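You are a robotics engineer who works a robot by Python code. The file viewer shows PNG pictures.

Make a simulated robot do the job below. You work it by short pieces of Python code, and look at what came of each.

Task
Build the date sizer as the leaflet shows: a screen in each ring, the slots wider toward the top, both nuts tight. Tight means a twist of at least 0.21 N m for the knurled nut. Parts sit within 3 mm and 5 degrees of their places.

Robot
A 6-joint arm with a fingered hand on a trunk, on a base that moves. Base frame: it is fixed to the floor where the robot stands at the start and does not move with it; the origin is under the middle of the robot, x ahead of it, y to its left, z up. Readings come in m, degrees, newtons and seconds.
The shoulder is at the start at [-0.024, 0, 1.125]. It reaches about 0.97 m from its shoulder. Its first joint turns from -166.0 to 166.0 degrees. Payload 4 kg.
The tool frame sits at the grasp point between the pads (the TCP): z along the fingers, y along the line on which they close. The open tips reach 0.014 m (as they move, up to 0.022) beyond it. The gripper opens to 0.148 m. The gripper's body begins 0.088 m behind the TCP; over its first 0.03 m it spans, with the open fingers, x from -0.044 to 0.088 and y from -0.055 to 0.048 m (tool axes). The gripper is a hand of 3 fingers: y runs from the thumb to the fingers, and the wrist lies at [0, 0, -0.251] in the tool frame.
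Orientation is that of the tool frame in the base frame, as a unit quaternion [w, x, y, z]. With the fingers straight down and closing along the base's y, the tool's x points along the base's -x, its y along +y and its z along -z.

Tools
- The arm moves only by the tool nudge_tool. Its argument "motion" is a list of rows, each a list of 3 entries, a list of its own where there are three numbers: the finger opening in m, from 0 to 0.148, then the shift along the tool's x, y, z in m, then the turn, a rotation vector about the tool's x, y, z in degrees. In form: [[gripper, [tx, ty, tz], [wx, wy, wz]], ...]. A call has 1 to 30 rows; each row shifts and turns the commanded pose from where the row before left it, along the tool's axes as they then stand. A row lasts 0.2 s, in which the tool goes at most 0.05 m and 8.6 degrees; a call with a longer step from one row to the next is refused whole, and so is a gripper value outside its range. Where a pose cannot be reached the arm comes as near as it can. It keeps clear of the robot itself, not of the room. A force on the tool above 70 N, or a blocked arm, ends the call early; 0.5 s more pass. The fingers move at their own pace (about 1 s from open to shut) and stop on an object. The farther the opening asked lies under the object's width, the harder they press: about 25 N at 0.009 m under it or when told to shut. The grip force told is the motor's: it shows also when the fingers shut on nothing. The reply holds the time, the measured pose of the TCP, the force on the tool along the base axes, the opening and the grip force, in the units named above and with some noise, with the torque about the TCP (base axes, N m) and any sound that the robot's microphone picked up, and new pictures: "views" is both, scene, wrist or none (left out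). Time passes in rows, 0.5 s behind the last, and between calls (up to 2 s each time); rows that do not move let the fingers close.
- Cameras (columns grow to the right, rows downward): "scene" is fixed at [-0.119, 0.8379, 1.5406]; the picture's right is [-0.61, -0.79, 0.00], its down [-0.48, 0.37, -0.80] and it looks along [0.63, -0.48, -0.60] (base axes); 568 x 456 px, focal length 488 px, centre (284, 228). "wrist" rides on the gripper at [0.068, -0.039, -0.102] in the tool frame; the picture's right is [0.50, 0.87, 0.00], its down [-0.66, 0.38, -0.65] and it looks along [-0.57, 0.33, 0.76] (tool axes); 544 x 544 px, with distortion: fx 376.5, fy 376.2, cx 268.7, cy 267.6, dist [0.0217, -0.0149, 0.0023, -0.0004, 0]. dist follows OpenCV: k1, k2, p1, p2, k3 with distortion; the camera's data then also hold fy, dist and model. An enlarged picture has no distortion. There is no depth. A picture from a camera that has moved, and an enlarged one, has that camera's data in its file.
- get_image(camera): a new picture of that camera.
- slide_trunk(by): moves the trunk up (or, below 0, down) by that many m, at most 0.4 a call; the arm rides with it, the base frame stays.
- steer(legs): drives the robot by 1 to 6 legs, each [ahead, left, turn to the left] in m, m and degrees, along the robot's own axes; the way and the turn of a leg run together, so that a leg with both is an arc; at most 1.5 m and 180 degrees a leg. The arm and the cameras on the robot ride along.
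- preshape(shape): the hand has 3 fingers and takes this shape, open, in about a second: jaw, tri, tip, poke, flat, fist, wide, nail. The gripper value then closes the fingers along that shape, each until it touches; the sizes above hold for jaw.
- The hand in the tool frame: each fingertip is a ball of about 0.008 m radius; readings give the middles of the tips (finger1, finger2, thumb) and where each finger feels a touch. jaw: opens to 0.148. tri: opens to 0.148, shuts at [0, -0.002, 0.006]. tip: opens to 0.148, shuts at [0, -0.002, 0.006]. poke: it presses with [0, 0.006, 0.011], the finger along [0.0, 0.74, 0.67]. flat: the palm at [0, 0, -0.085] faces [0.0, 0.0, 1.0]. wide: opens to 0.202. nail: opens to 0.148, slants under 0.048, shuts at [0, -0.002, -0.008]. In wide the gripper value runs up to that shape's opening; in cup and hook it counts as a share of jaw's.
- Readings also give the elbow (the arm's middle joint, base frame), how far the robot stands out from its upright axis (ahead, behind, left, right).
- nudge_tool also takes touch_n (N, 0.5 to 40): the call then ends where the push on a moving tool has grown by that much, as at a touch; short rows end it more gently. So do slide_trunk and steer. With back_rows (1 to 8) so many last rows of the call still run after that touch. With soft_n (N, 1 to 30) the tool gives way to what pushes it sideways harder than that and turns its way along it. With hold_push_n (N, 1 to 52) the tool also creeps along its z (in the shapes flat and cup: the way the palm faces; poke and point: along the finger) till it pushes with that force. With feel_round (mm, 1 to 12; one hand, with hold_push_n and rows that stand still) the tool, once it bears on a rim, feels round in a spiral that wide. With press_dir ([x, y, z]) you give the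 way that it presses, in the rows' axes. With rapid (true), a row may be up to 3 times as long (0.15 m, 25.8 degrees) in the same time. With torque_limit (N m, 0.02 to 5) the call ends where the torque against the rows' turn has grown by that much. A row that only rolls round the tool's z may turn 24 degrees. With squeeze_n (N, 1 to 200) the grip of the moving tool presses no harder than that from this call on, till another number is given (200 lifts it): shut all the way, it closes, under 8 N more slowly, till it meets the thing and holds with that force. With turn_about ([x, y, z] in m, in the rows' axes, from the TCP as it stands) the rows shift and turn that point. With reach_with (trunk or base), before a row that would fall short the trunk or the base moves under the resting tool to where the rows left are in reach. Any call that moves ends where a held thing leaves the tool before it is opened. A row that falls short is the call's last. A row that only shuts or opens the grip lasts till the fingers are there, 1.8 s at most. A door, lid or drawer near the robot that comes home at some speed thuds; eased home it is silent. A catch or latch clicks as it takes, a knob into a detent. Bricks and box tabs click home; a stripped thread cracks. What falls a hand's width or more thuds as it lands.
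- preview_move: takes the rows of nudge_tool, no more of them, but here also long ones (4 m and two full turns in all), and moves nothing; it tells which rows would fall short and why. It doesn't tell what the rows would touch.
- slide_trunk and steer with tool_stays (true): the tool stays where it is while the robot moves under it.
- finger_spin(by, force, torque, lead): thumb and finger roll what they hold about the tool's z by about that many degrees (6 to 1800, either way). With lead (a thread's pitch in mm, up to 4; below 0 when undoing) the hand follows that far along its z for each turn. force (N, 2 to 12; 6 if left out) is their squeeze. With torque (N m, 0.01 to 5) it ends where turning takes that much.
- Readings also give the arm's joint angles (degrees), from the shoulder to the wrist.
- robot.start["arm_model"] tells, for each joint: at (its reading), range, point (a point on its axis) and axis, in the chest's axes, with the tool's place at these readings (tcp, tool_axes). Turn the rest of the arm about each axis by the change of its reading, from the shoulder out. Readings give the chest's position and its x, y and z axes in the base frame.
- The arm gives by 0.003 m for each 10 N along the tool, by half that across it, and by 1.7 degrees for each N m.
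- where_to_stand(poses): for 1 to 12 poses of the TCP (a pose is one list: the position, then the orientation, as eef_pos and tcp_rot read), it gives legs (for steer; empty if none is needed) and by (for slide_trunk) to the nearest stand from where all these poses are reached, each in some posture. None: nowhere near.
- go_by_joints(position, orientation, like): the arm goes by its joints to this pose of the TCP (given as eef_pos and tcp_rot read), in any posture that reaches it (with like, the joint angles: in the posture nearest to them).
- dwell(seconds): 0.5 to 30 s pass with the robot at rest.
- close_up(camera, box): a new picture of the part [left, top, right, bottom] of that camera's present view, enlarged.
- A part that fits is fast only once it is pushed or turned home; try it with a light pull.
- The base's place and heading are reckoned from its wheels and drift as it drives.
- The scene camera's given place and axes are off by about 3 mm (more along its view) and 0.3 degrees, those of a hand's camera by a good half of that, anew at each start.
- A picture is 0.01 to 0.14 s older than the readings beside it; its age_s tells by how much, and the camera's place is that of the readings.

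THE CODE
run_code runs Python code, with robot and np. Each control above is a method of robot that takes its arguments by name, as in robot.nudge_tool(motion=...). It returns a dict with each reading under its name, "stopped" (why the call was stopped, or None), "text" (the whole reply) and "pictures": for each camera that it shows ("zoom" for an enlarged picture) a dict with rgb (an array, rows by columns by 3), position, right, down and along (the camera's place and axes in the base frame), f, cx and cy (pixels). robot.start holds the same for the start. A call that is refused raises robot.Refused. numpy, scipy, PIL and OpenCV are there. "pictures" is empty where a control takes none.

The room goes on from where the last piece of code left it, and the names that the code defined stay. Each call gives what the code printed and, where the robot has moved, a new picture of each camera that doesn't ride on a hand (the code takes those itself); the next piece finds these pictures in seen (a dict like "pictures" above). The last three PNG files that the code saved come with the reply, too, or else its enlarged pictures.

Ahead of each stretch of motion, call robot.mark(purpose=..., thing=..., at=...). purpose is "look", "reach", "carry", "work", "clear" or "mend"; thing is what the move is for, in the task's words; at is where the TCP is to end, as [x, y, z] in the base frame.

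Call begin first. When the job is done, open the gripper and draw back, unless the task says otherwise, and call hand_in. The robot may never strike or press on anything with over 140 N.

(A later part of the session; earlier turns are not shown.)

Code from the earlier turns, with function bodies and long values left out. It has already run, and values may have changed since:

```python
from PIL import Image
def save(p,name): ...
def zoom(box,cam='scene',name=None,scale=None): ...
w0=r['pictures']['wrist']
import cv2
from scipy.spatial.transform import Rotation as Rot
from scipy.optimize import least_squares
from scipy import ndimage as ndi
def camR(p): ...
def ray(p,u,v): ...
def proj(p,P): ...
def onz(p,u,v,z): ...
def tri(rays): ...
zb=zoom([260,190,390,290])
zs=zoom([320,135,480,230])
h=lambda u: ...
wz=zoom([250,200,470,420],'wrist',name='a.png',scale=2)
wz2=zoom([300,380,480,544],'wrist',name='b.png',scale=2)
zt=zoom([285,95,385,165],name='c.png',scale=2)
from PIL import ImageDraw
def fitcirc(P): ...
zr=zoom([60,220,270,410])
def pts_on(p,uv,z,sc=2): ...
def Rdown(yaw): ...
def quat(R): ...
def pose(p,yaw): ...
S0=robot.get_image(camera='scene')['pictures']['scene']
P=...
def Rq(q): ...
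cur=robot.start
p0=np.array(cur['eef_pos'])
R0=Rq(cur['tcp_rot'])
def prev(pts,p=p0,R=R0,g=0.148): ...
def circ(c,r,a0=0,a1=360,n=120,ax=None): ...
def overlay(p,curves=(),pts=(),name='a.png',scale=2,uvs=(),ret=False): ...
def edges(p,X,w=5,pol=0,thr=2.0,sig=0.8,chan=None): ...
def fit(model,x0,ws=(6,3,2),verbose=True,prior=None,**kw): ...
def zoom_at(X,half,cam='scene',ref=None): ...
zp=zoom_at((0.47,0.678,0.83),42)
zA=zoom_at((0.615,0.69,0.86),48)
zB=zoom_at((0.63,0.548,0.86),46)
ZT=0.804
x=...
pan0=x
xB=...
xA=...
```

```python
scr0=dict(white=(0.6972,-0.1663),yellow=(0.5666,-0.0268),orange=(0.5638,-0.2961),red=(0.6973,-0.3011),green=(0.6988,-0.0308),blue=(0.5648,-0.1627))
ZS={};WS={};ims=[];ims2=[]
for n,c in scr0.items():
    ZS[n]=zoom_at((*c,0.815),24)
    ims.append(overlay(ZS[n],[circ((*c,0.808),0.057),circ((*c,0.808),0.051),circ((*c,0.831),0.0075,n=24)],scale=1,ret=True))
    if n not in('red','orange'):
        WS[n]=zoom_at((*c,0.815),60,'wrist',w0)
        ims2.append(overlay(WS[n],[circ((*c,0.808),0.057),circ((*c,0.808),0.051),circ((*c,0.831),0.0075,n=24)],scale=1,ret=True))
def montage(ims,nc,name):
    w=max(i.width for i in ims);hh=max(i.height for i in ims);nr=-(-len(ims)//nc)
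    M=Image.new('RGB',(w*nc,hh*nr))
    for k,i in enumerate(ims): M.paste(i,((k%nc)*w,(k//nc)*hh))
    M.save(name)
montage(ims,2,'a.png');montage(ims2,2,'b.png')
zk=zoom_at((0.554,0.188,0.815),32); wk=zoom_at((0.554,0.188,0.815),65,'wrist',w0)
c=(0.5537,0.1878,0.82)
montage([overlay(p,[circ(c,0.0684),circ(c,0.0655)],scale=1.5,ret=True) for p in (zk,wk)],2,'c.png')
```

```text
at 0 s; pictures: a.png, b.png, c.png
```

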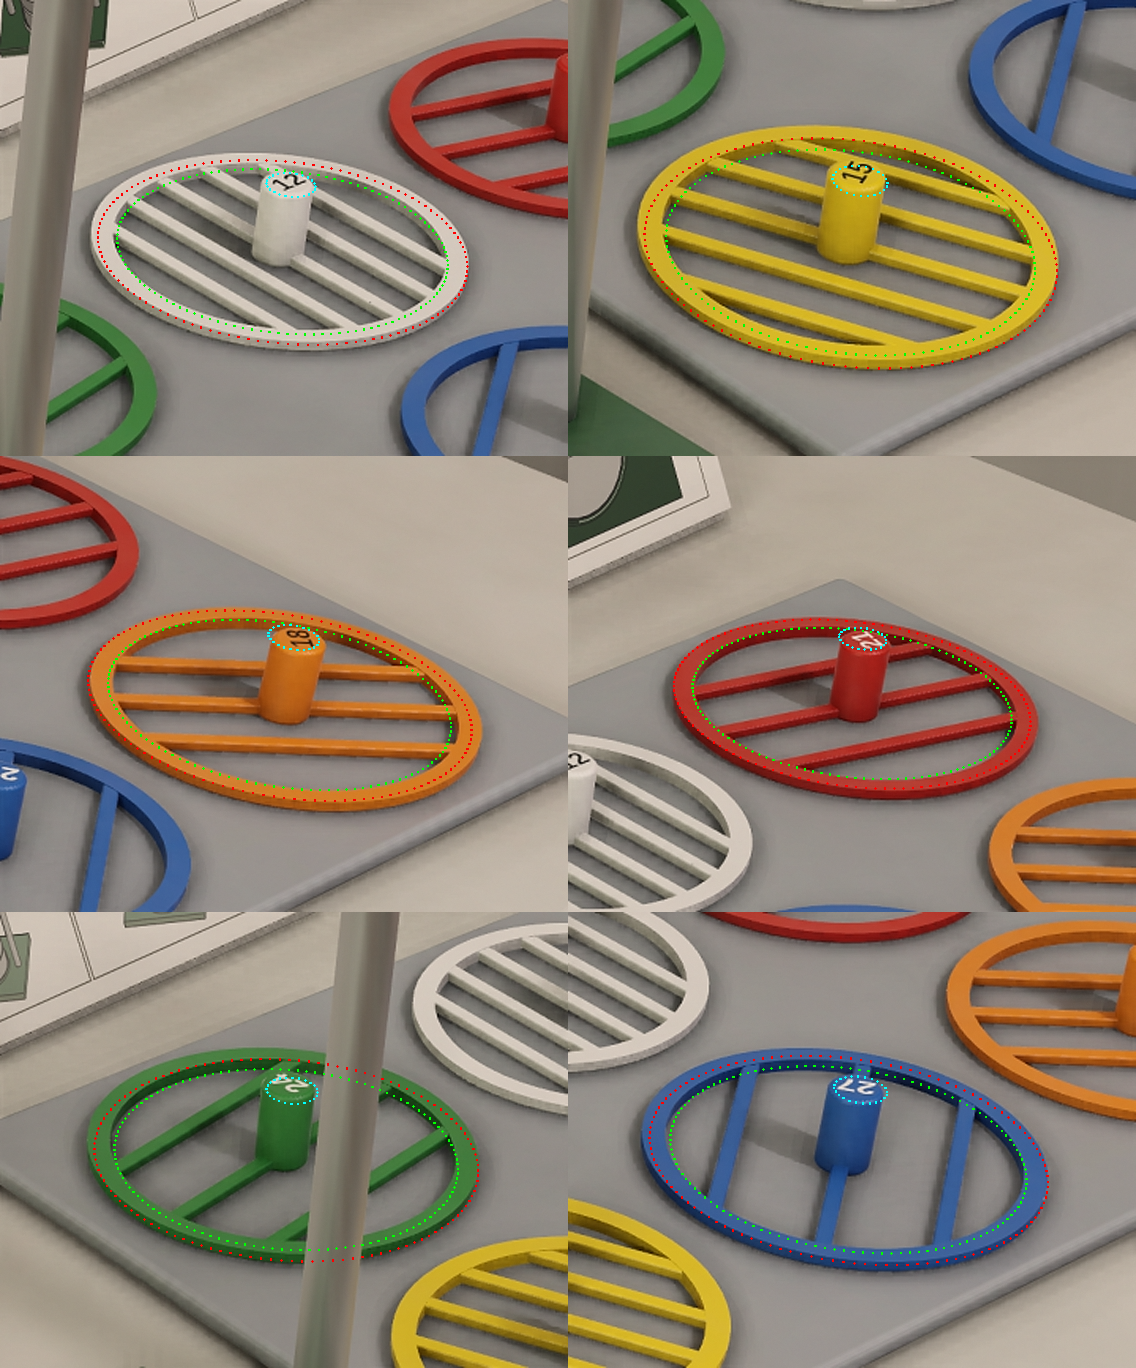

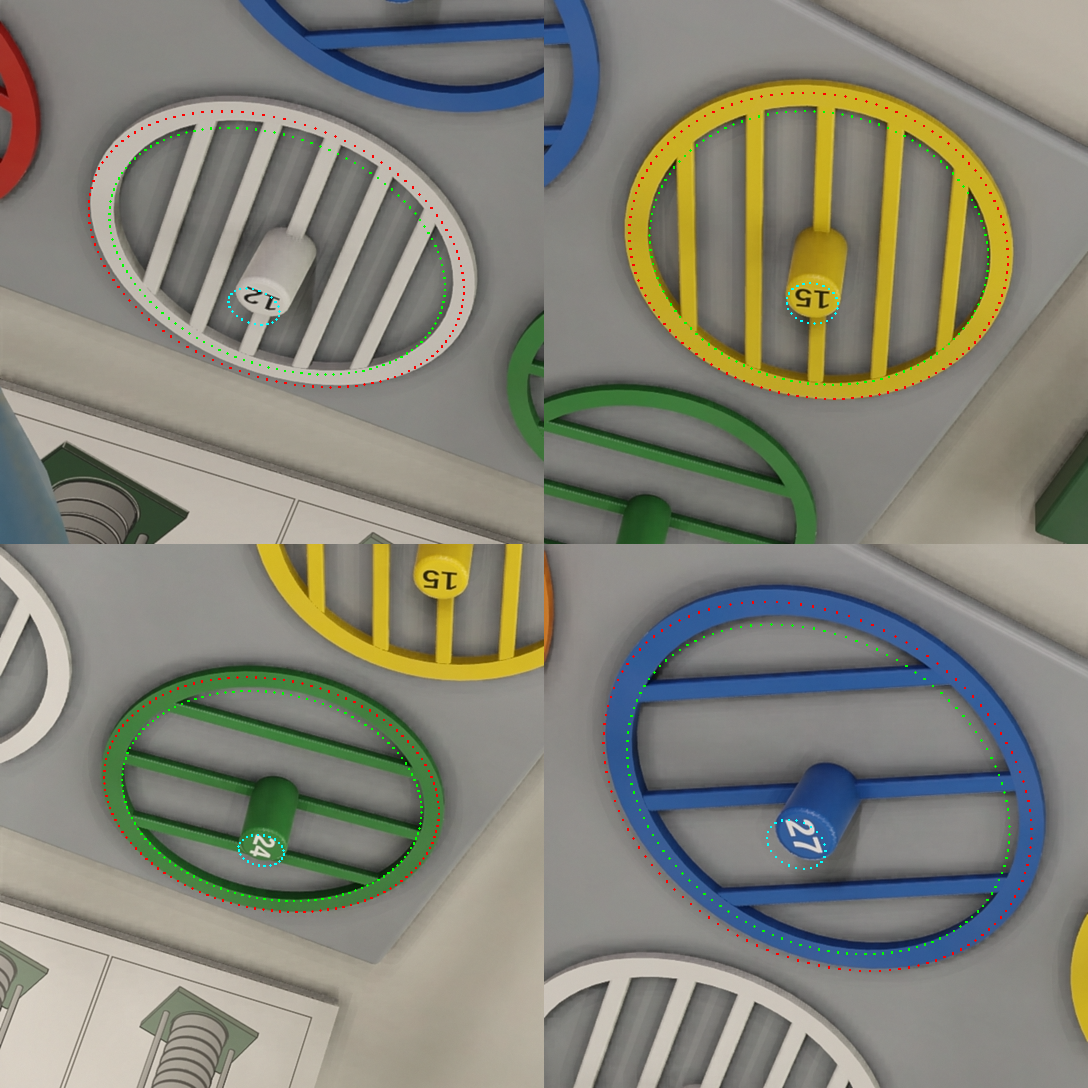

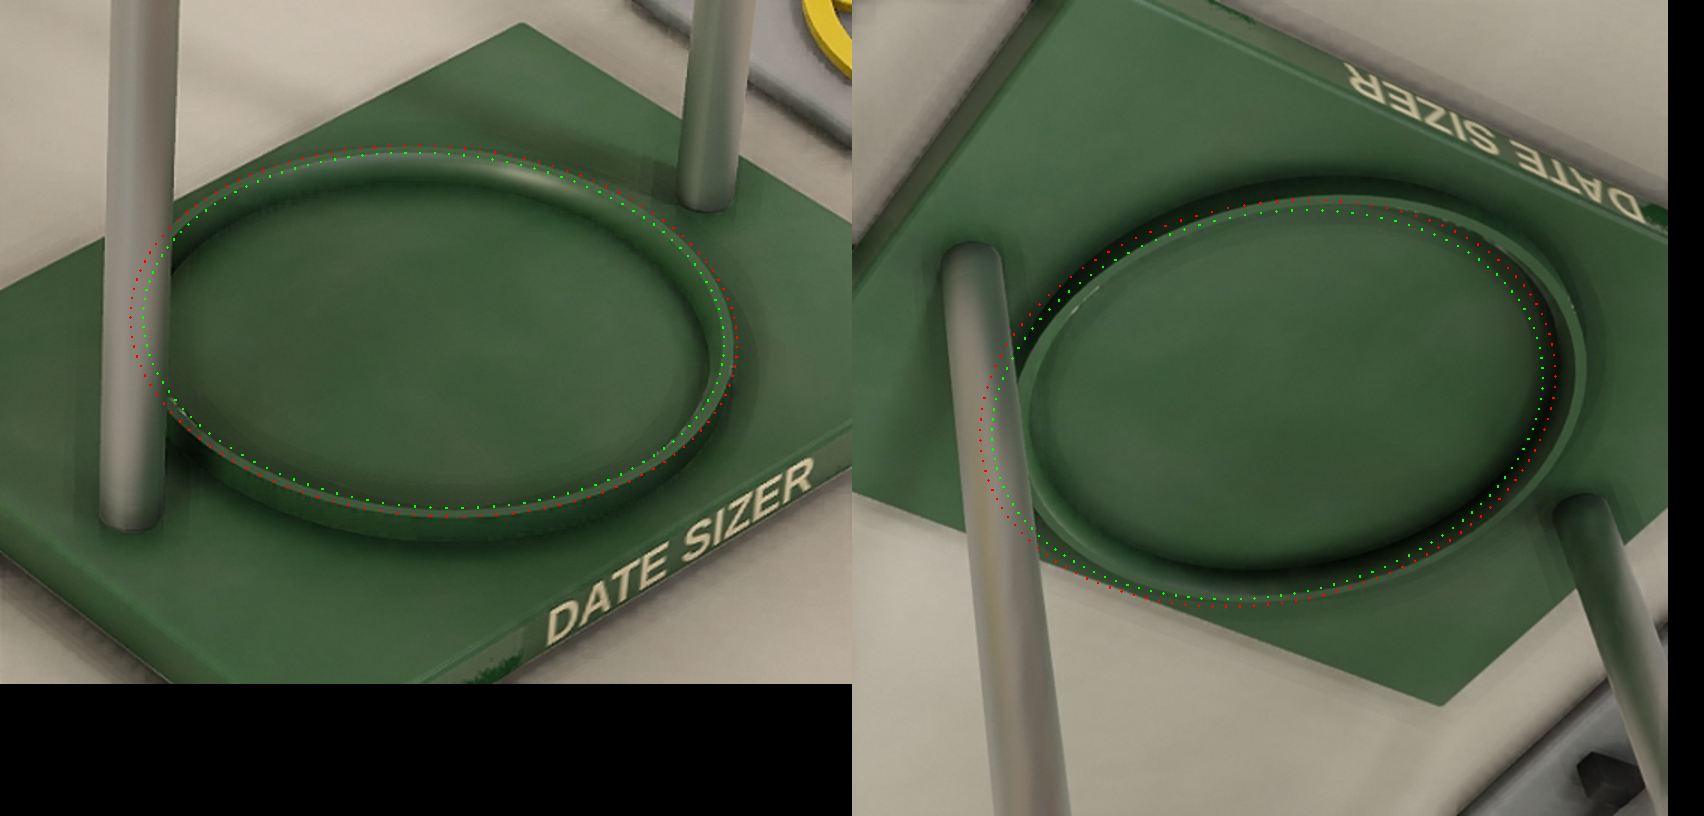

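```python
PAR={};PRI={}
def setp(n,v,sig=None):
    PAR[n]=np.atleast_1d(np.array(v,float)).copy()
    PRI[n]=(PAR[n].copy(),np.broadcast_to(np.array(sig if sig is not None else 0.05,float),PAR[n].shape).copy())
setp('sc',np.zeros(6),[.003,.003,.005,.005,.005,.005]); setp('wc',np.zeros(6),[.0018,.0018,.003,.003,.003,.003])
setp('st0',np.zeros(3),1e-6)
STAND='st0'
def standT(st,Q=None):
    x,y,t=(Q or PAR)[st]; R=np.array([[np.cos(t),-np.sin(t),0],[np.sin(t),np.cos(t),0],[0,0,1]]); c=np.array([.55,.19,0])
    return R,c+np.array([x,y,0])-R@c
def corr(p,Q=None):
    Q=Q or PAR; R=camR(p).T; u,_,vt=np.linalg.svd(R); R=u@vt
    d=Q['sc'] if p['cam']=='scene' else Q['wc']
    pos=np.array(p['position'])+R@d[:3]; R=R@Rot.from_rotvec(d[3:]).as_matrix()
    if p['cam']=='wrist':
        if p.get('view') in Q:
            e=Q[p['view']]; pos=pos+e[:3]; R=Rot.from_rotvec(e[3:]).as_matrix()@R
        Rs,ts=standT(p['stand'],Q); pos=Rs@pos+ts; R=Rs@R
    q=dict(p); q.update(position=pos,right=R[:,0],down=R[:,1],along=R[:,2]); return q
def tag(p,cam,view=None):
    p['cam']=cam;p['stand']=STAND;p['view']=view; return p
for p in [zp,zA,zB,zk,S0,zt,zb,zs,zr]+list(ZS.values()): tag(p,'scene')
for p in [wk,w0,wz,wz2]+list(WS.values()): tag(p,'wrist')
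OBS={}
def arc(p,cf,rf,side,span=75,n=60):
    c=np.array(cf(PAR)); pc=corr(p)['position']; a=np.degrees(np.arctan2(pc[1]-c[1],pc[0]-c[0]))
    if side=='all': a0,a1=0,360; n=2*n
    elif side=='near': a0,a1=a-span,a+span
    elif side=='far': a0,a1=a+180-span,a+180+span
    else: a0,a1=side
    return lambda Q:circ(cf(Q),rf(Q),a0,a1,n)
def addobs(key,p,f,pol=0,chan=None,thr=2.0,wt=1.0): OBS[key]=dict(p=p,f=f,pol=pol,chan=chan,thr=thr,wt=wt,E=None)
def solve(free,keys=None,redo=None,ws=(5,3,2),verbose=True):
    keys=list(OBS) if keys is None else keys; redo=keys if redo is None else redo
    for w in ws:
        for k in redo:
            o=OBS[k]
            if 'uv' not in o: o['E']=edges(corr(o['p']),o['f'](PAR),w,o['pol'],o['thr'],chan=o['chan'])
        x0=np.concatenate([PAR[n] for n in free])
        def unpack(x):
            Q=dict(PAR);i=0
            for n in free: Q[n]=x[i:i+len(PAR[n])]; i+=len(PAR[n])
            return Q
        def rk(k,Q,cache):
            o=OBS[k]; 
            if id(o['p']) not in cache: cache[id(o['p'])]=corr(o['p'],Q)
            pc=cache[id(o['p'])]
            if 'uv' in o: return (proj(pc,o['f'](Q))-o['uv']).ravel()
            e=o['E']
            if len(e[0])==0: return np.zeros(0)
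            return ((proj(pc,o['f'](Q)[e[0]])-e[1])*e[2]).sum(1)
        fs=max(0.4,w/5)
        def res(x):
            Q=unpack(x);cache={};out=[]
            for k in keys:
                r=rk(k,Q,cache); out.append(OBS[k]['wt']*0.6*np.sign(r)*fs*np.sqrt(np.log1p((r/fs)**2)) if 'uv' not in OBS[k] else OBS[k]['wt']*r)
            out+= [(Q[n]-PRI[n][0])/PRI[n][1] for n in free]
            return np.concatenate(out)
        s=least_squares(res,x0,x_scale=1e-3,diff_step=None,max_nfev=25); PAR.update({n:v.copy() for n,v in unpack(s.x).items()})
    if verbose:
        cache={}
        print(' '.join('%s:%d/%.2f'%(k,len(r),np.median(abs(r)) if len(r) else -1) for k in redo for r in [rk(k,PAR,cache)]))
        try: sd=np.sqrt(np.diag(np.linalg.inv(s.jac.T@s.jac)))
        except Exception: sd=np.zeros(len(x0))
        i=0
        for n in free:
            if verbose>0 and not n.startswith('v'): print(' ',n,PAR[n],'+-',np.round(sd[i:i+len(PAR[n])]*1000,2))
            i+=len(PAR[n])
def show(p,keys=None,name=None,scale=2,extra=(),pts=()):
    ks=[k for k in (keys or OBS) if OBS[k]['p'] is p]
    return overlay(corr(p),[OBS[k]['f'](PAR) for k in ks]+list(extra),pts,name=name,scale=scale,ret=name is None)
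setp('zt',0.804,.01)      # tray top
setp('sd',[0.0585,0.0515,0.004],.003) # screen outer, inner, thickness
sat=lambda im: im.max(2)-im.min(2)
def add_screen(n,p,key):
    ch=None if n=='white' else sat
    top=lambda Q:(*Q[n],Q['zt'][0]+Q['sd'][2]); bot=lambda Q:(*Q[n],Q['zt'][0])
    addobs(key+'ot',p,arc(p,top,lambda Q:Q['sd'][0],'far',85),-1,ch)
    addobs(key+'it',p,arc(p,top,lambda Q:Q['sd'][1],'near',80),1,ch)
    if n!='white': addobs(key+'ob',p,arc(p,bot,lambda Q:Q['sd'][0],'near',80),-1,ch,wt=.5)
for n in scr0:
    setp(n,scr0[n]); add_screen(n,ZS[n],'s_'+n)
solve(list(scr0)+['sd'],ws=(8,5,3,2))
for n in WS: add_screen(n,WS[n],'w0_'+n)
solve(['sc','wc','zt','sd']+list(scr0),redo=[k for k in OBS if k.startswith('w0')],ws=(12,8,4,2))
montage([show(ZS[n],scale=1) for n in ZS],2,'a.png');montage([show(WS[n],scale=1) for n in WS],2,'b.png')
```

```text
s_whiteot:60/0.13 s_whiteit:54/0.21 s_yellowot:60/0.13 s_yellowit:50/0.22 s_yellowob:60/0.19 s_orangeot:60/0.16 s_orangeit:54/0.17 s_orangeob:60/0.24 s_redot:60/0.16 s_redit:56/0.20 s_redob:58/0.19 s_greenot:54/0.16 s_greenit:46/0.19 s_greenob:54/0.22 s_blueot:60/0.21 s_blueit:54/0.16 s_blueob:60/0.23
  white [ 0.7014 -0.1693] +- [0.18 0.2 ]
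  yellow [ 0.5719 -0.0313] +- [0.14 0.16]
  orange [ 0.5641 -0.2995] +- [0.15 0.21]
  red [ 0.6979 -0.3036] +- [0.17 0.22]
  green [ 0.7046 -0.0348] +- [0.16 0.17]
  blue [ 0.5686 -0.1655] +- [0.14 0.2 ]
  sd [0.0583 0.0517 0.0031] +- [0.08 0.08 0.16]
w0_whiteot:60/0.06 w0_whiteit:52/0.06 w0_yellowot:60/0.08 w0_yellowit:49/0.09 w0_yellowob:59/0.11 w0_greenot:60/0.08 w0_greenit:56/0.10 w0_greenob:55/0.38 w0_blueot:60/0.07 w0_blueit:56/0.08 w0_blueob:60/0.24
  sc [-0.0001 -0.0003 -0.0005 -0.002   0.0023 -0.0002] +- [2.56 2.07 4.22 0.66 1.8  1.36]
  wc [-0.0001 -0.0001  0.0004 -0.0012 -0.0002 -0.0011] +- [1.76 1.63 2.42 1.05 1.74 1.71]
  zt [0.8066] +- [2.56]
  sd [0.058  0.0513 0.003 ] +- [0.25 0.22 0.13]
  white [ 0.6931 -0.1649] +- [2.77 2.3 ]
  yellow [ 0.5649 -0.0277] +- [2.34 1.98]
  orange [ 0.5567 -0.2947] +- [2.53 2.46]
  red [ 0.6895 -0.2985] +- [2.88 2.58]
  green [ 0.6966 -0.0312] +- [2.7  2.13]
  blue [ 0.5614 -0.1614] +- [2.42 2.15]
at 0 s; pictures: a.png, b.png
```

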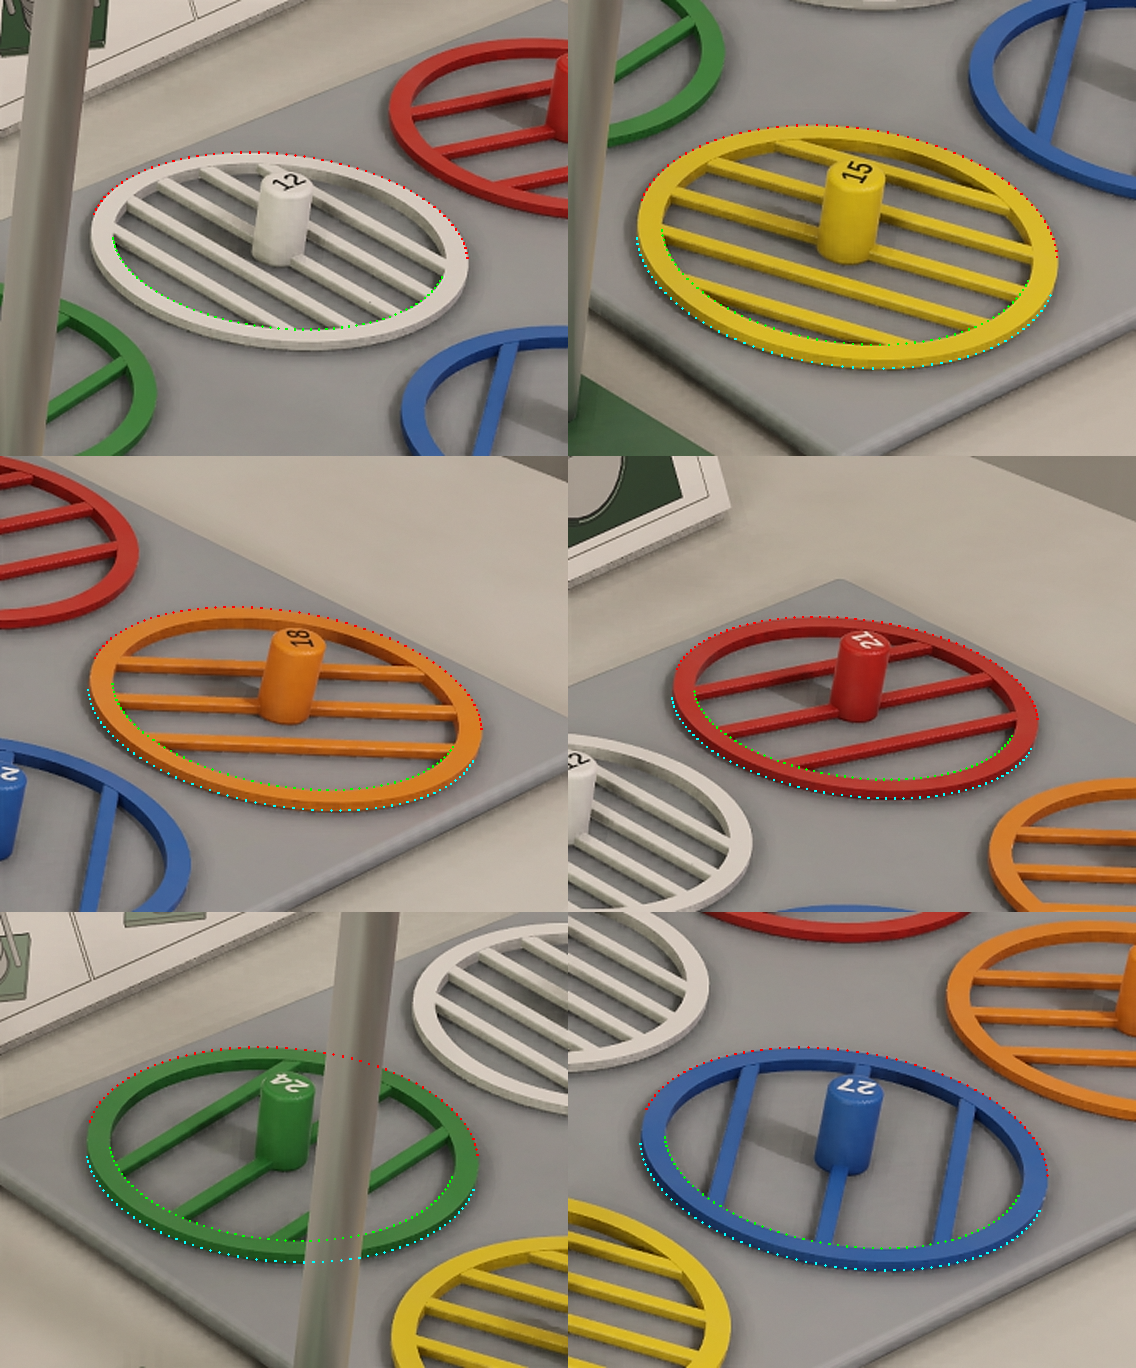

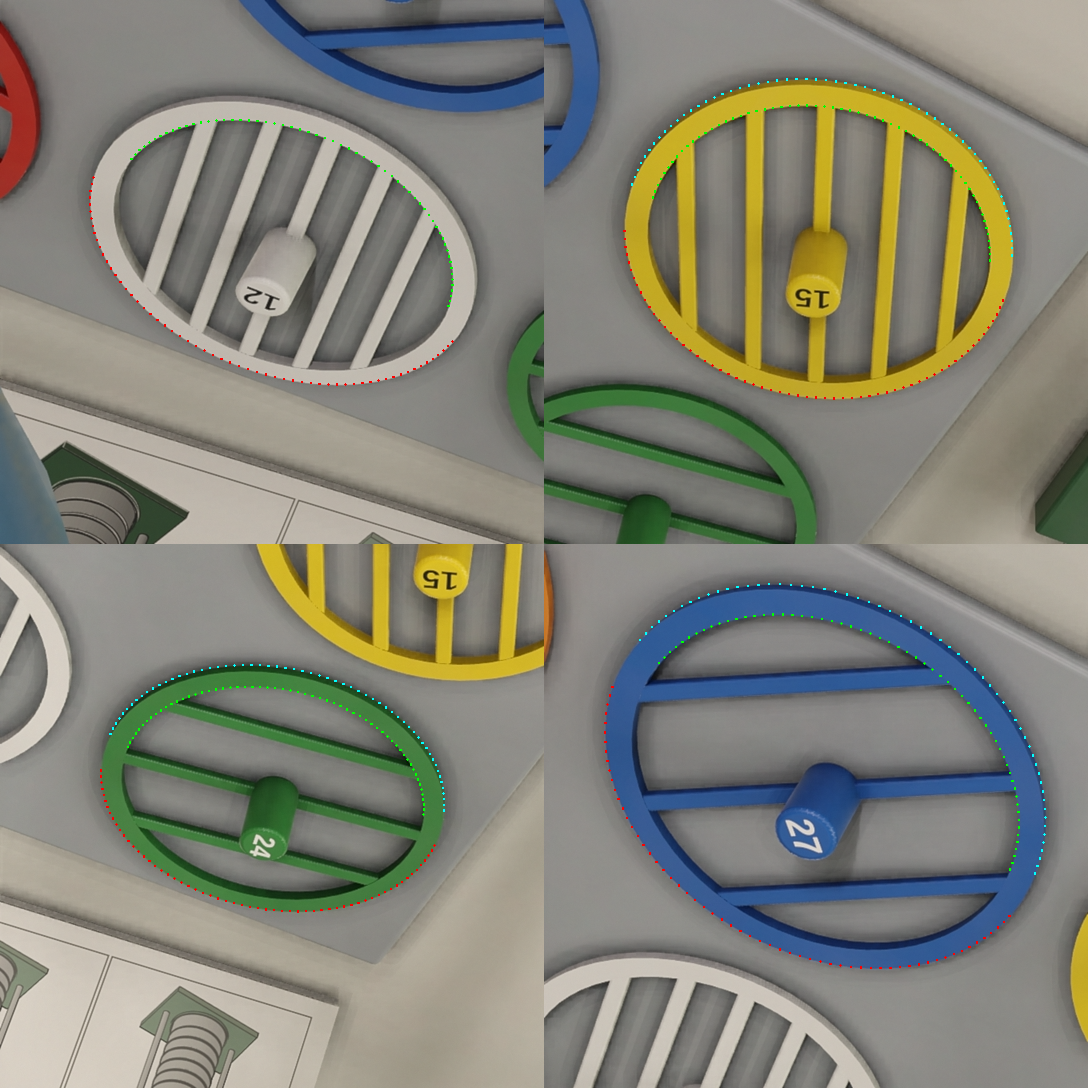

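```python
setp('base',[0.5487,0.191,np.radians(92.5)],[.02,.02,.1]); setp('bd',[0.09,0.007,0.8235,0.0677,0.0652],[.003,.002,.01,.003,.003]) # half rod spacing, rod r, socket top z, outer r, inner r
setp('rz',[1.0835,1.112,0.004],[.01,.01,.001])
def rodxy(Q,s): b=Q['base']; return b[:2]+s*Q['bd'][0]*np.array([np.cos(b[2]),np.sin(b[2])])
def sil(p,cf,rf,z0,z1,side,n=40):
    cam=corr(p)['position'][:2]
    def f(Q):
        c=np.array(cf(Q))[:2]; d=cam-c; D=np.linalg.norm(d); d=d/D; r=rf(Q); k=r/D
        q=c+r*(k*d+side*np.sqrt(1-k*k)*np.array([-d[1],d[0]]))
        return np.c_[np.tile(q,(n,1)),np.linspace(z0,z1,n)]
    return f
def add_rod(p,s,key,z0,z1,wt=.7):
    for sd in(1,-1): addobs(key+'%+d%+d'%(s,sd),p,sil(p,lambda Q:rodxy(Q,s),lambda Q:Q['bd'][1],z0,z1,sd),0,wt=wt)
sock=lambda Q:(*Q['base'][:2],Q['bd'][2])
def add_sock(p,key):
    addobs(key+'so',p,arc(p,sock,lambda Q:Q['bd'][3],'near',80),-1,thr=1.2)
    addobs(key+'si',p,arc(p,sock,lambda Q:Q['bd'][4],'near',80),1,thr=1.2)
zrod=tag(zoom([265,100,410,265]),'scene')
for s in (1,-1):
    add_rod(zrod,s,'zrod',0.85,1.07); add_rod(zk,s,'zk',0.825,0.9); add_rod(wk,s,'wk',0.825,0.9); add_rod(wz2,s,'wz2',0.9,1.07 if s<0 else 1.03)
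add_sock(zk,'zk'); add_sock(wk,'wk')
new=[k for k in OBS if k[:2] in('zr','zk','wk','wz')]
solve(['base','bd'],keys=new,ws=(9,6))
solve(['sc','wc','zt','sd','base','bd']+list(scr0),redo=new,ws=(6,3,2))
montage([show(zk,scale=1.5),show(wk,scale=1.5)],2,'a.png');montage([show(zrod,scale=1.5),show(wz2,scale=1.5)],2,'b.png')
```

```text
zrod+1+1:40/0.30 zrod+1-1:39/0.24 zk+1+1:36/0.41 zk+1-1:40/0.15 wk+1+1:40/0.31 wk+1-1:17/0.61 wz2+1+1:30/0.12 wz2+1-1:30/0.46 zrod-1+1:36/0.35 zrod-1-1:38/0.33 zk-1+1:23/0.29 zk-1-1:23/0.18 wk-1+1:40/0.25 wk-1-1:40/0.40 wz2-1+1:20/0.19 wz2-1-1:20/0.49 zkso:52/0.16 zksi:57/0.27 wkso:59/0.10 wksi:60/0.52
  base [0.5474 0.191  1.6144] +- [0.06 0.05 0.76]
  bd [0.0898 0.0069 0.8225 0.0678 0.0651] +- [0.06 0.05 0.18 0.15 0.16]
zrod+1+1:40/0.27 zrod+1-1:40/0.23 zk+1+1:33/0.20 zk+1-1:39/0.14 wk+1+1:39/0.23 wk+1-1:19/0.46 wz2+1+1:30/0.21 wz2+1-1:30/0.40 zrod-1+1:38/0.28 zrod-1-1:33/0.23 zk-1+1:24/0.26 zk-1-1:24/0.22 wk-1+1:39/0.21 wk-1-1:40/0.38 wz2-1+1:20/0.06 wz2-1-1:20/0.22 zkso:51/0.10 zksi:54/0.13 wkso:54/0.09 wksi:53/0.15
  sc [ 0.     -0.0003 -0.0007 -0.0019  0.002  -0.0001] +- [2.51 1.99 4.15 0.58 1.76 1.35]
  wc [-0.     -0.0001  0.0005 -0.0014 -0.0007 -0.0012] +- [1.75 1.61 2.38 0.99 1.55 1.64]
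  zt [0.8066] +- [2.47]
  sd [0.058  0.0513 0.003 ] +- [0.24 0.21 0.13]
  base [0.5477 0.1909 1.6145] +- [2.15 1.97 2.34]
  bd [0.0898 0.007  0.8226 0.0679 0.0653] +- [0.37 0.06 2.43 0.32 0.31]
  white [ 0.6935 -0.1651] +- [2.65 2.26]
  yellow [ 0.5652 -0.0278] +- [2.25 1.95]
  orange [ 0.557  -0.2948] +- [2.44 2.41]
  red [ 0.6899 -0.2987] +- [2.75 2.53]
  green [ 0.6969 -0.0313] +- [2.58 2.11]
  blue [ 0.5617 -0.1615] +- [2.33 2.12]
at 0 s; pictures: a.png, b.png
```

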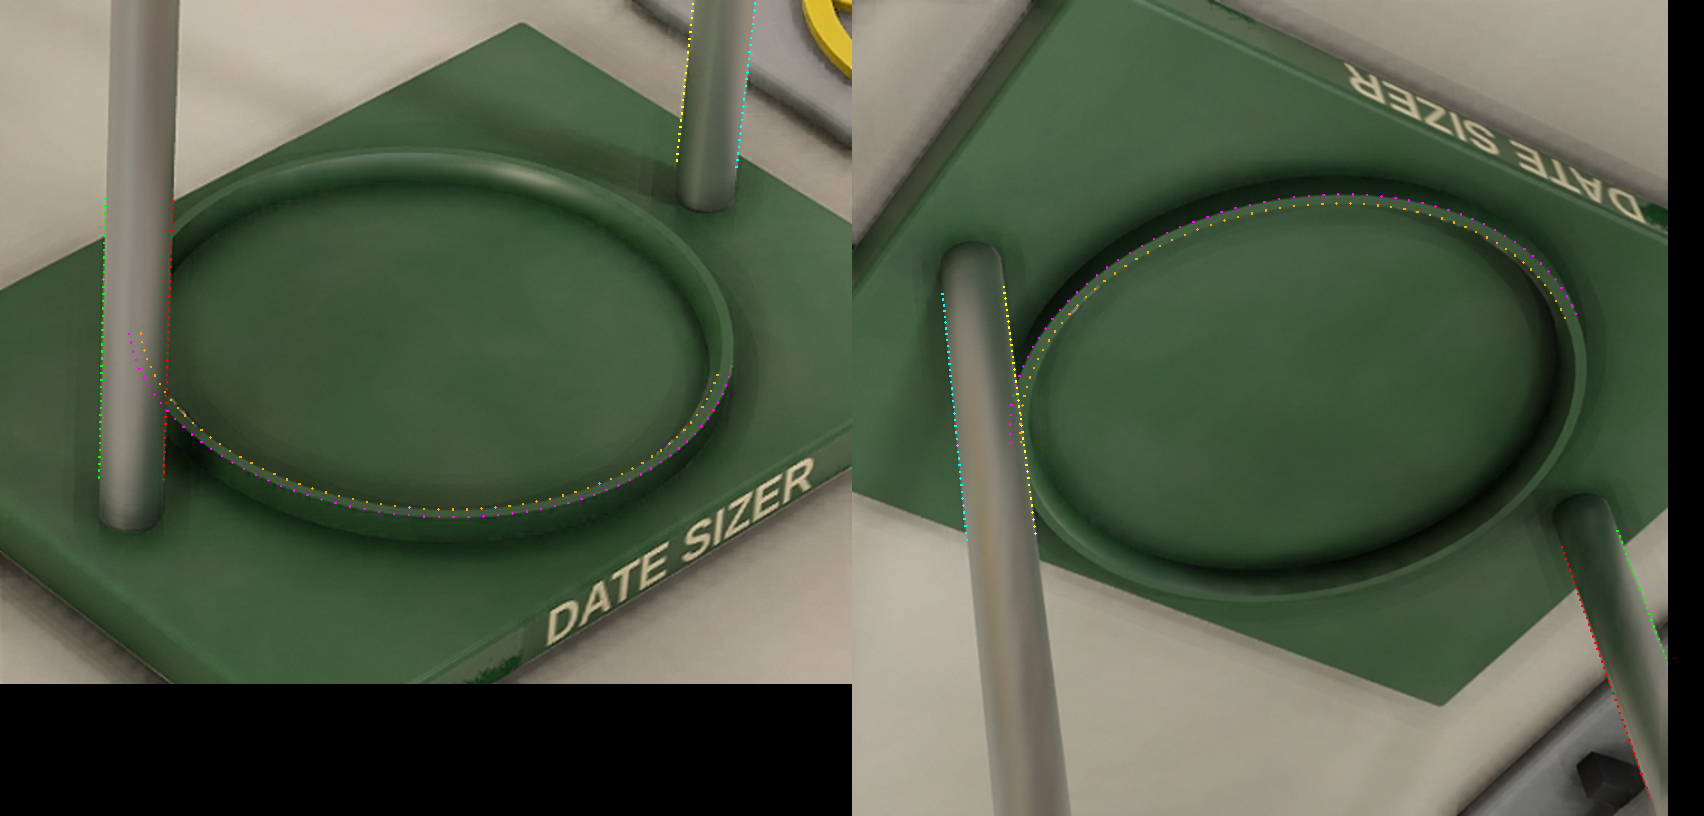

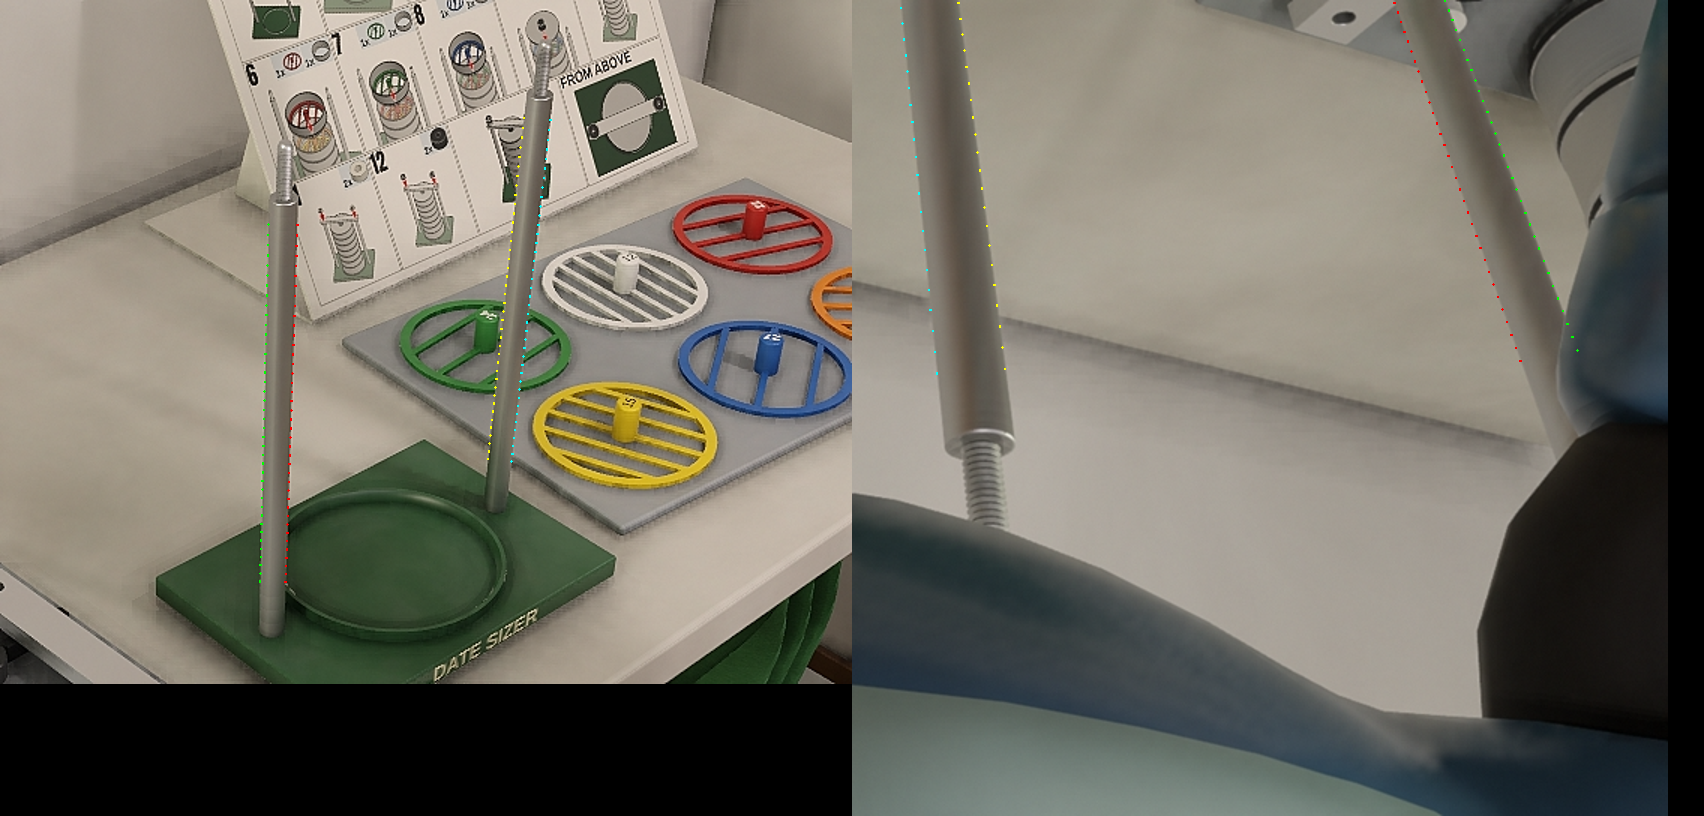

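```python
setp('pan',[0.471,0.679]); setp('pd',[0.0625,0.0595,0.040],[.003,.003,.003])
setp('A',[0.603,0.692]); setp('B',[0.617,0.553]); setp('hs',0.109,.005)
pant=lambda Q:(*Q['pan'],Q['zt'][0]+Q['pd'][2])
addobs('zp_o',zp,arc(zp,pant,lambda Q:Q['pd'][0],'all'),-1); addobs('zp_i',zp,arc(zp,pant,lambda Q:Q['pd'][1],'all'),1)
addobs('zp_b',zp,arc(zp,lambda Q:(*Q['pan'],Q['zt'][0]),lambda Q:Q['pd'][0],'near',70),0,wt=.5)
for n,p in(('A',zA),('B',zB)):
    addobs('z%s_i'%n,p,arc(p,lambda Q,n=n:(*Q[n],Q['zt'][0]+Q['hs'][0]),lambda Q:Q['pd'][1],'all'),1)
# start values from the first fit
for n,p,c,z0,z1 in(('pan',zp,pan0[:2],pan0[2],PAR['zt'][0]+.04),('A',zA,xA[:2],.906,PAR['zt'][0]+.109),('B',zB,xB[:2],.906,PAR['zt'][0]+.109)):
    PAR[n]=onz(corr(p),*proj(p,(*c,z0))[0],z1)[:2]
solve(['pan','pd','A','B','hs'],keys=['zp_o','zp_i','zp_b','zA_i','zB_i'],ws=(5,3,2))
def ortho(p,c,z,half=0.065,res=0.00025):
    g=np.arange(-half,half,res); X,Y=np.meshgrid(-g,-g,indexing='ij')  # rows: -x ; cols: -y
    U=proj(p,np.c_[X.ravel()+c[0],Y.ravel()+c[1],np.full(X.size,z)]).reshape(*X.shape,2).astype(np.float32)
    return cv2.remap(np.asarray(p['rgb']),U[...,0],U[...,1],cv2.INTER_LINEAR),X,Y
def bar_dir(p,c,z,rmax=0.046):
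    im,X,Y=ortho(p,c,z); g=ndi.gaussian_filter(im.astype(float),(1.2,1.2,0)); m=(np.hypot(X,Y)<rmax)
    gx=-np.gradient(g,axis=0);gy=-np.gradient(g,axis=1); best=[]
    for a in np.arange(0,180,0.5):
        n=np.array([-np.sin(np.radians(a)),np.cos(np.radians(a))]); s=((X[m]*n[0]+Y[m]*n[1])/0.0005+200).astype(int)
        G=gx[m]*n[0]+gy[m]*n[1]
        best.append(sum((np.bincount(s,G[:,k])**2).sum() for k in range(3)))
    return np.argmax(best)*0.5,im
BETA={};ims=[]
for n in scr0:
    BETA[n],im=bar_dir(corr(ZS[n]),PAR[n],PAR['zt'][0]+.003); ims.append(Image.fromarray(im))
    print(n,BETA[n],bar_dir(corr(WS[n]),PAR[n],PAR['zt'][0]+.003)[0] if n in WS else '')
montage(ims,3,'a.png')

LAST=dict(robot.start); GRIP=0.148
def state():
    Rs,ts=standT(STAND); return Rs@np.array(LAST['eef_pos'])+ts, Rs@Rq(LAST['tcp_rot'])
def yaw_of(R): return np.degrees(np.arctan2(-R[1,0],-R[0,0]))
def odom(X):
    Rs,ts=standT(STAND); return [round(float(v),4) for v in Rs.T@(np.array(X,float)-ts)]
def plan(wps,v=0.045,acc=0.014,blend=0.06,wmax=8.0,vend=None,start=None):
    """wps: list of (pos, yaw or None, grip or None). Rounded path -> rows"""
    p,R=start or state(); y0=yaw_of(R); tilt=Rot.from_matrix(R@Rdown(y0).T).as_rotvec()
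    Ps=[p];Ys=[y0];Gs=[GRIP]
    for w in wps:
        Ps.append(np.array(w[0],float)); Ys.append(w[1] if len(w)>1 else None); Gs.append(w[2] if len(w)>2 else None)
    Ps=np.array(Ps); L=np.linalg.norm(np.diff(Ps,axis=0),axis=1)+1e-7; S=np.r_[0,np.cumsum(L)]
    def fill(V):
        k=[i for i,x in enumerate(V) if x is not None]; return S[k],np.array([V[i] for i in k],float)
    sy,vy=fill(Ys); sg,vg=fill(Gs)
    vy=vy.copy()
    if len(vy)>1: vy[0]+=360*np.round((vy[1]-vy[0])/360)
    s=np.linspace(0,S[-1],1500); X=np.stack([np.interp(s,S,Ps[:,k]) for k in range(3)],1)
    bl=np.broadcast_to(blend,(len(Ps)-2,)) if len(Ps)>2 else []
    for i in range(1,len(Ps)-1):
        b=min(bl[i-1],L[i-1]*(.5 if i>1 else .95),L[i]*(.5 if i<len(Ps)-2 else .95)); m=abs(s-S[i])<b
        if not m.any(): continue
        t=((s[m]-S[i]+b)/(2*b))[:,None]; a=Ps[i]-(Ps[i]-Ps[i-1])/L[i-1]*b; c=Ps[i]+(Ps[i+1]-Ps[i])/L[i]*b
        X[m]=(1-t)**2*a+2*t*(1-t)*Ps[i]+t*t*c
    Y=np.interp(s,sy,vy); G=np.interp(s,sg,vg)
    dl=np.linalg.norm(np.diff(X,axis=0),axis=1); e=np.maximum(dl,abs(np.diff(Y))/wmax*v)+1e-12; Ee=np.r_[0,np.cumsum(e)]
    vv=np.minimum.reduce([np.full(len(Ee),v),np.sqrt(2*acc*Ee+1e-7),np.sqrt(2*(vend or acc*.7)*(Ee[-1]-Ee)+1e-7)])
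    T=np.r_[0,np.cumsum(e/(0.5*(vv[1:]+vv[:-1])))]; n=max(1,int(np.ceil(T[-1]))); tt=np.linspace(0,T[-1],n+1)[1:]
    rows=[];pp=p;RR=R;tr=[]
    for j,t in enumerate(tt):
        q=np.array([np.interp(t,T,X[:,k]) for k in range(3)]); yy=np.interp(t,T,Y); g=float(np.clip(np.interp(t,T,G),0,0.148))
        Rn=Rot.from_rotvec(tilt*max(0,1-(j+1)/min(n,3))).as_matrix()@Rdown(yy)
        rows.append([round(g,5),[float(x) for x in RR.T@(q-pp)],[float(x) for x in Rot.from_matrix(RR.T@Rn).as_rotvec(degrees=True)]]); pp=q;RR=Rn;tr.append(q)
    return rows
def brief(r=None):
    r=r or LAST; p,R=state(); tl=np.degrees(Rot.from_matrix(R@Rdown(yaw_of(R)).T).as_rotvec())
    print('t',r['time'],'tcp',p,'yaw %.1f'%yaw_of(R),'tilt',np.round(tl[:2],2),'F',r['contact_force'],'M',r['moment'],'gap',r['finger_gap'],'grip',r['grasp_force'],'stop',r['stopped'])
    known=('time','eef_pos','tcp_rot','contact_force','moment','finger_gap','grasp_force','shape','fingertips','joint angles','elbow','trunk travel','robot x','stands out','chest ')
    for l in r['text'].split('\n'):
        if l.strip() and not l.startswith(known): print('   ',l)
def run(rows,**kw):
    global LAST,GRIP
    for i in range(0,len(rows),30):
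        LAST=robot.nudge_tool(motion=rows[i:i+30],**kw); GRIP=rows[i:i+30][-1][0]
        if LAST['stopped']: break
    brief(); return LAST
def go(wps,kw=None,**k):
    rows=plan(wps,**k); pv=robot.preview_move(motion=rows[:30])['text']
    if not pv.startswith('every row'): raise RuntimeError(pv)
    return run(rows,**(kw or {}))
def mark(purpose,thing,X): robot.mark(purpose=purpose,thing=thing,at=odom(X))
rows=plan([((0.345,0.15,1.11),None),((0.30,0.41,1.06),15)],blend=.2); print(len(rows),robot.preview_move(motion=rows)['text'])
```

```text
zp_o:118/0.07 zp_i:108/0.06 zp_b:32/0.46 zA_i:120/0.06 zB_i:120/0.05
  pan [0.4686 0.6785] +- [0.47 0.14]
  pd [0.0624 0.0593 0.0391] +- [0.08 0.08 0.56]
  A [0.6019 0.6911] +- [1.12 0.24]
  B [0.6157 0.5522] +- [1.14 0.45]
  hs [0.1077] +- [0.98]
white 178.5 178.5
yellow 23.5 23.5
orange 48.5 
red 73.5 
green 98.5 98.5
blue 123.5 123.5
15 every row is in reach
fingertips at the last pose, as now bent (base frame): [[0.221, 0.431, 1.053], [0.358, 0.468, 1.053], [0.322, 0.331, 1.053]]
at 0 s; pictures: scene, a.png
```

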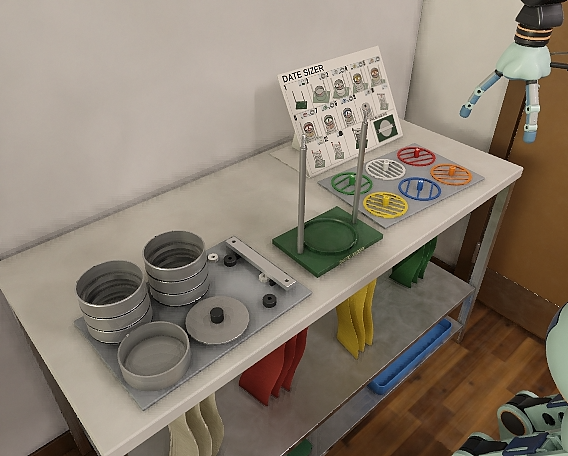

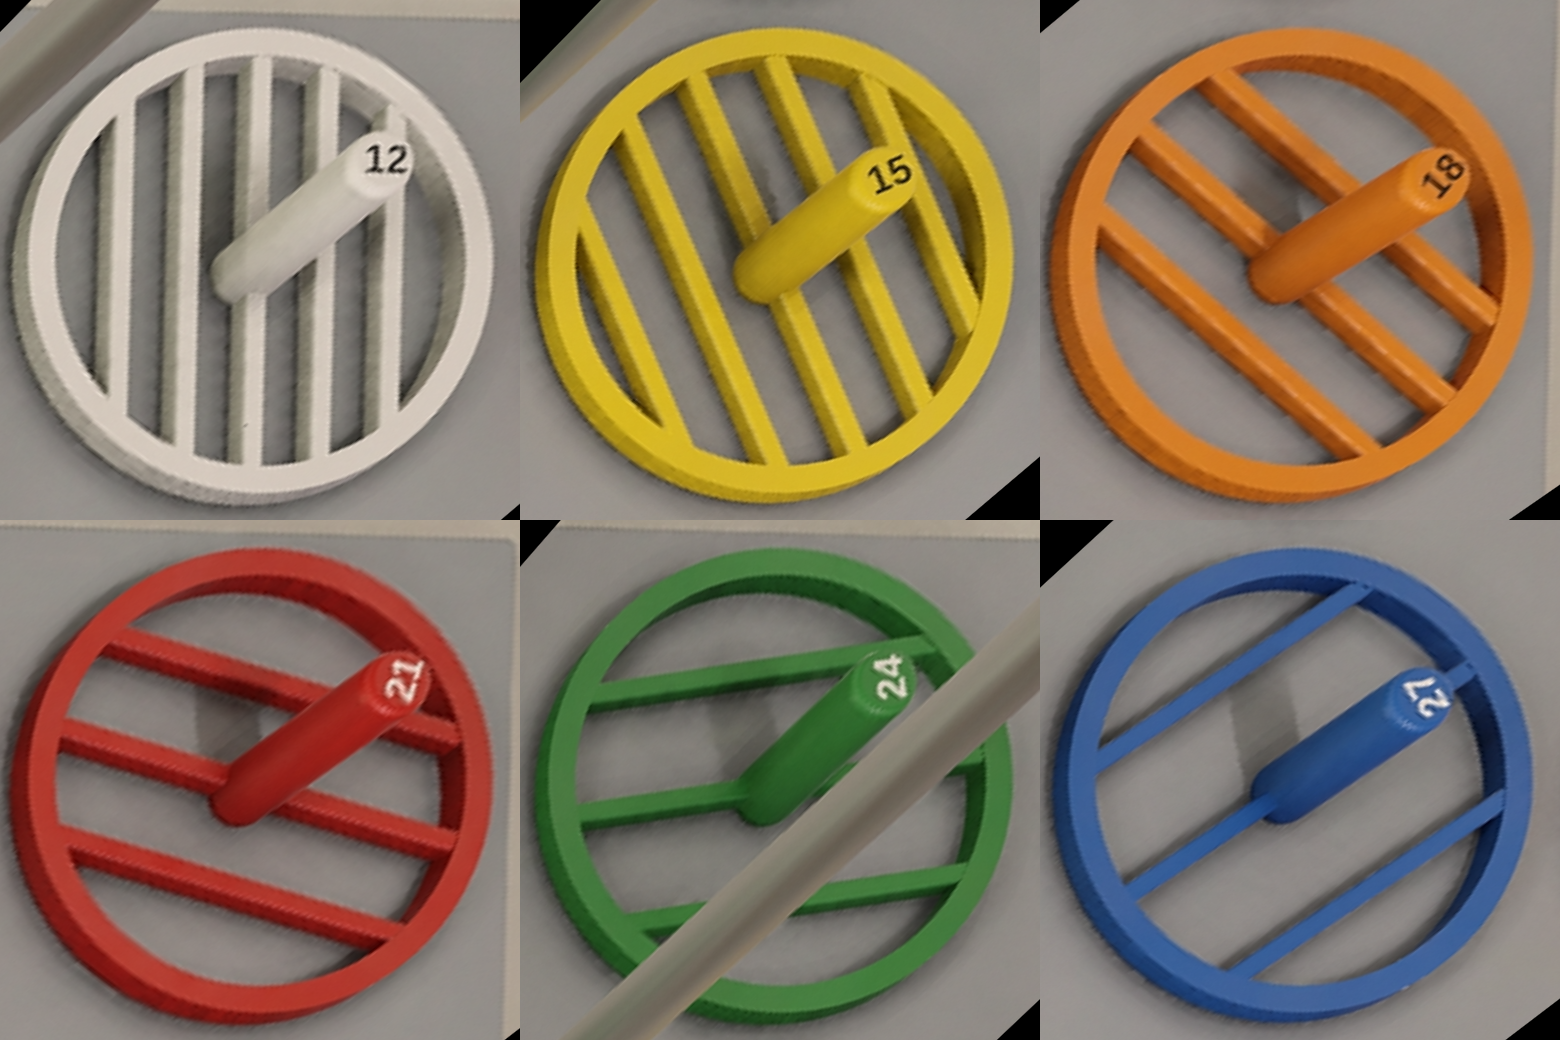

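```python
mark('reach','pan',(0.435,0.62,1.0))
LAST=robot.preshape(shape='tri'); brief(); print(LAST['fingertips'])
go([((0.335,0.17,1.08),None),((0.30,0.42,1.0),15)],blend=.2)
print(LAST['robot x, y, heading'],LAST['stands out'],LAST['joint angles'],LAST['chest position'])
# wrist picture on the way, before the drive
VN=0
def wview():
    global VN,LAST
    VN+=1; v='v%d'%VN; setp(v,np.zeros(6),[.00025]*3+[.001]*3)
    r=robot.get_image(camera='wrist'); p=tag(r['pictures']['wrist'],'wrist',v); p['read']={k:LAST[k] for k in('eef_pos','tcp_rot','fingertips','finger_gap','joint angles')}
    if 'eef_pos' in r: p['read']={k:r[k] for k in('eef_pos','tcp_rot','fingertips','finger_gap','joint angles')}
    return p
def wzoom(w,X,half):
    u,v=proj(corr(w),X)[0]; u=min(max(u,half),544-half); v=min(max(v,half),544-half)
    z=tag(zoom([round(u-half),round(v-half),round(u+half),round(v+half)],'wrist'),'wrist',w['view']); 
    for k in('position','right','down','along'): z[k]=w[k]
    return z
w1=wview()
overlay(corr(w1),[circ(pant(PAR),PAR['pd'][0]),circ((*PAR['A'],.9143),.0593),circ((*PAR['B'],.9143),.0593)],name='a.png')
```

```text
t 0.9 tcp [ 0.3348 -0.0833  1.1248] yaw -0.0 tilt [ 0.11 -0.11] F [-0.6, 0.5, -0.2] M [-0.04, 0.04, -0.01] gap 0.1479 grip 0.0 stop None
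[[0.0707, 0.0417, 0.0062], [-0.0707, 0.0406, 0.0056], [0.0002, -0.0819, 0.0062]]
t 4.4 tcp [0.2997 0.4189 0.9984] yaw 14.7 tilt [-0.24  0.08] F [0.3, 1.1, -0.9] M [0.01, -0.01, 0.0] gap 0.1479 grip 0.2 stop None
    joints allow a turn about the tool's z of: [220.0, -120.0]
[0.0041, 0.0002, -0.2] [0.372, 0.278, 0.489, 0.26] [-53.8, 27.5, 0.0, 94.1, -7.5, 54.5, -46.7] [-0.0545, -0.0001, 1.1291]
at 4 s; pictures: scene, a.png
```

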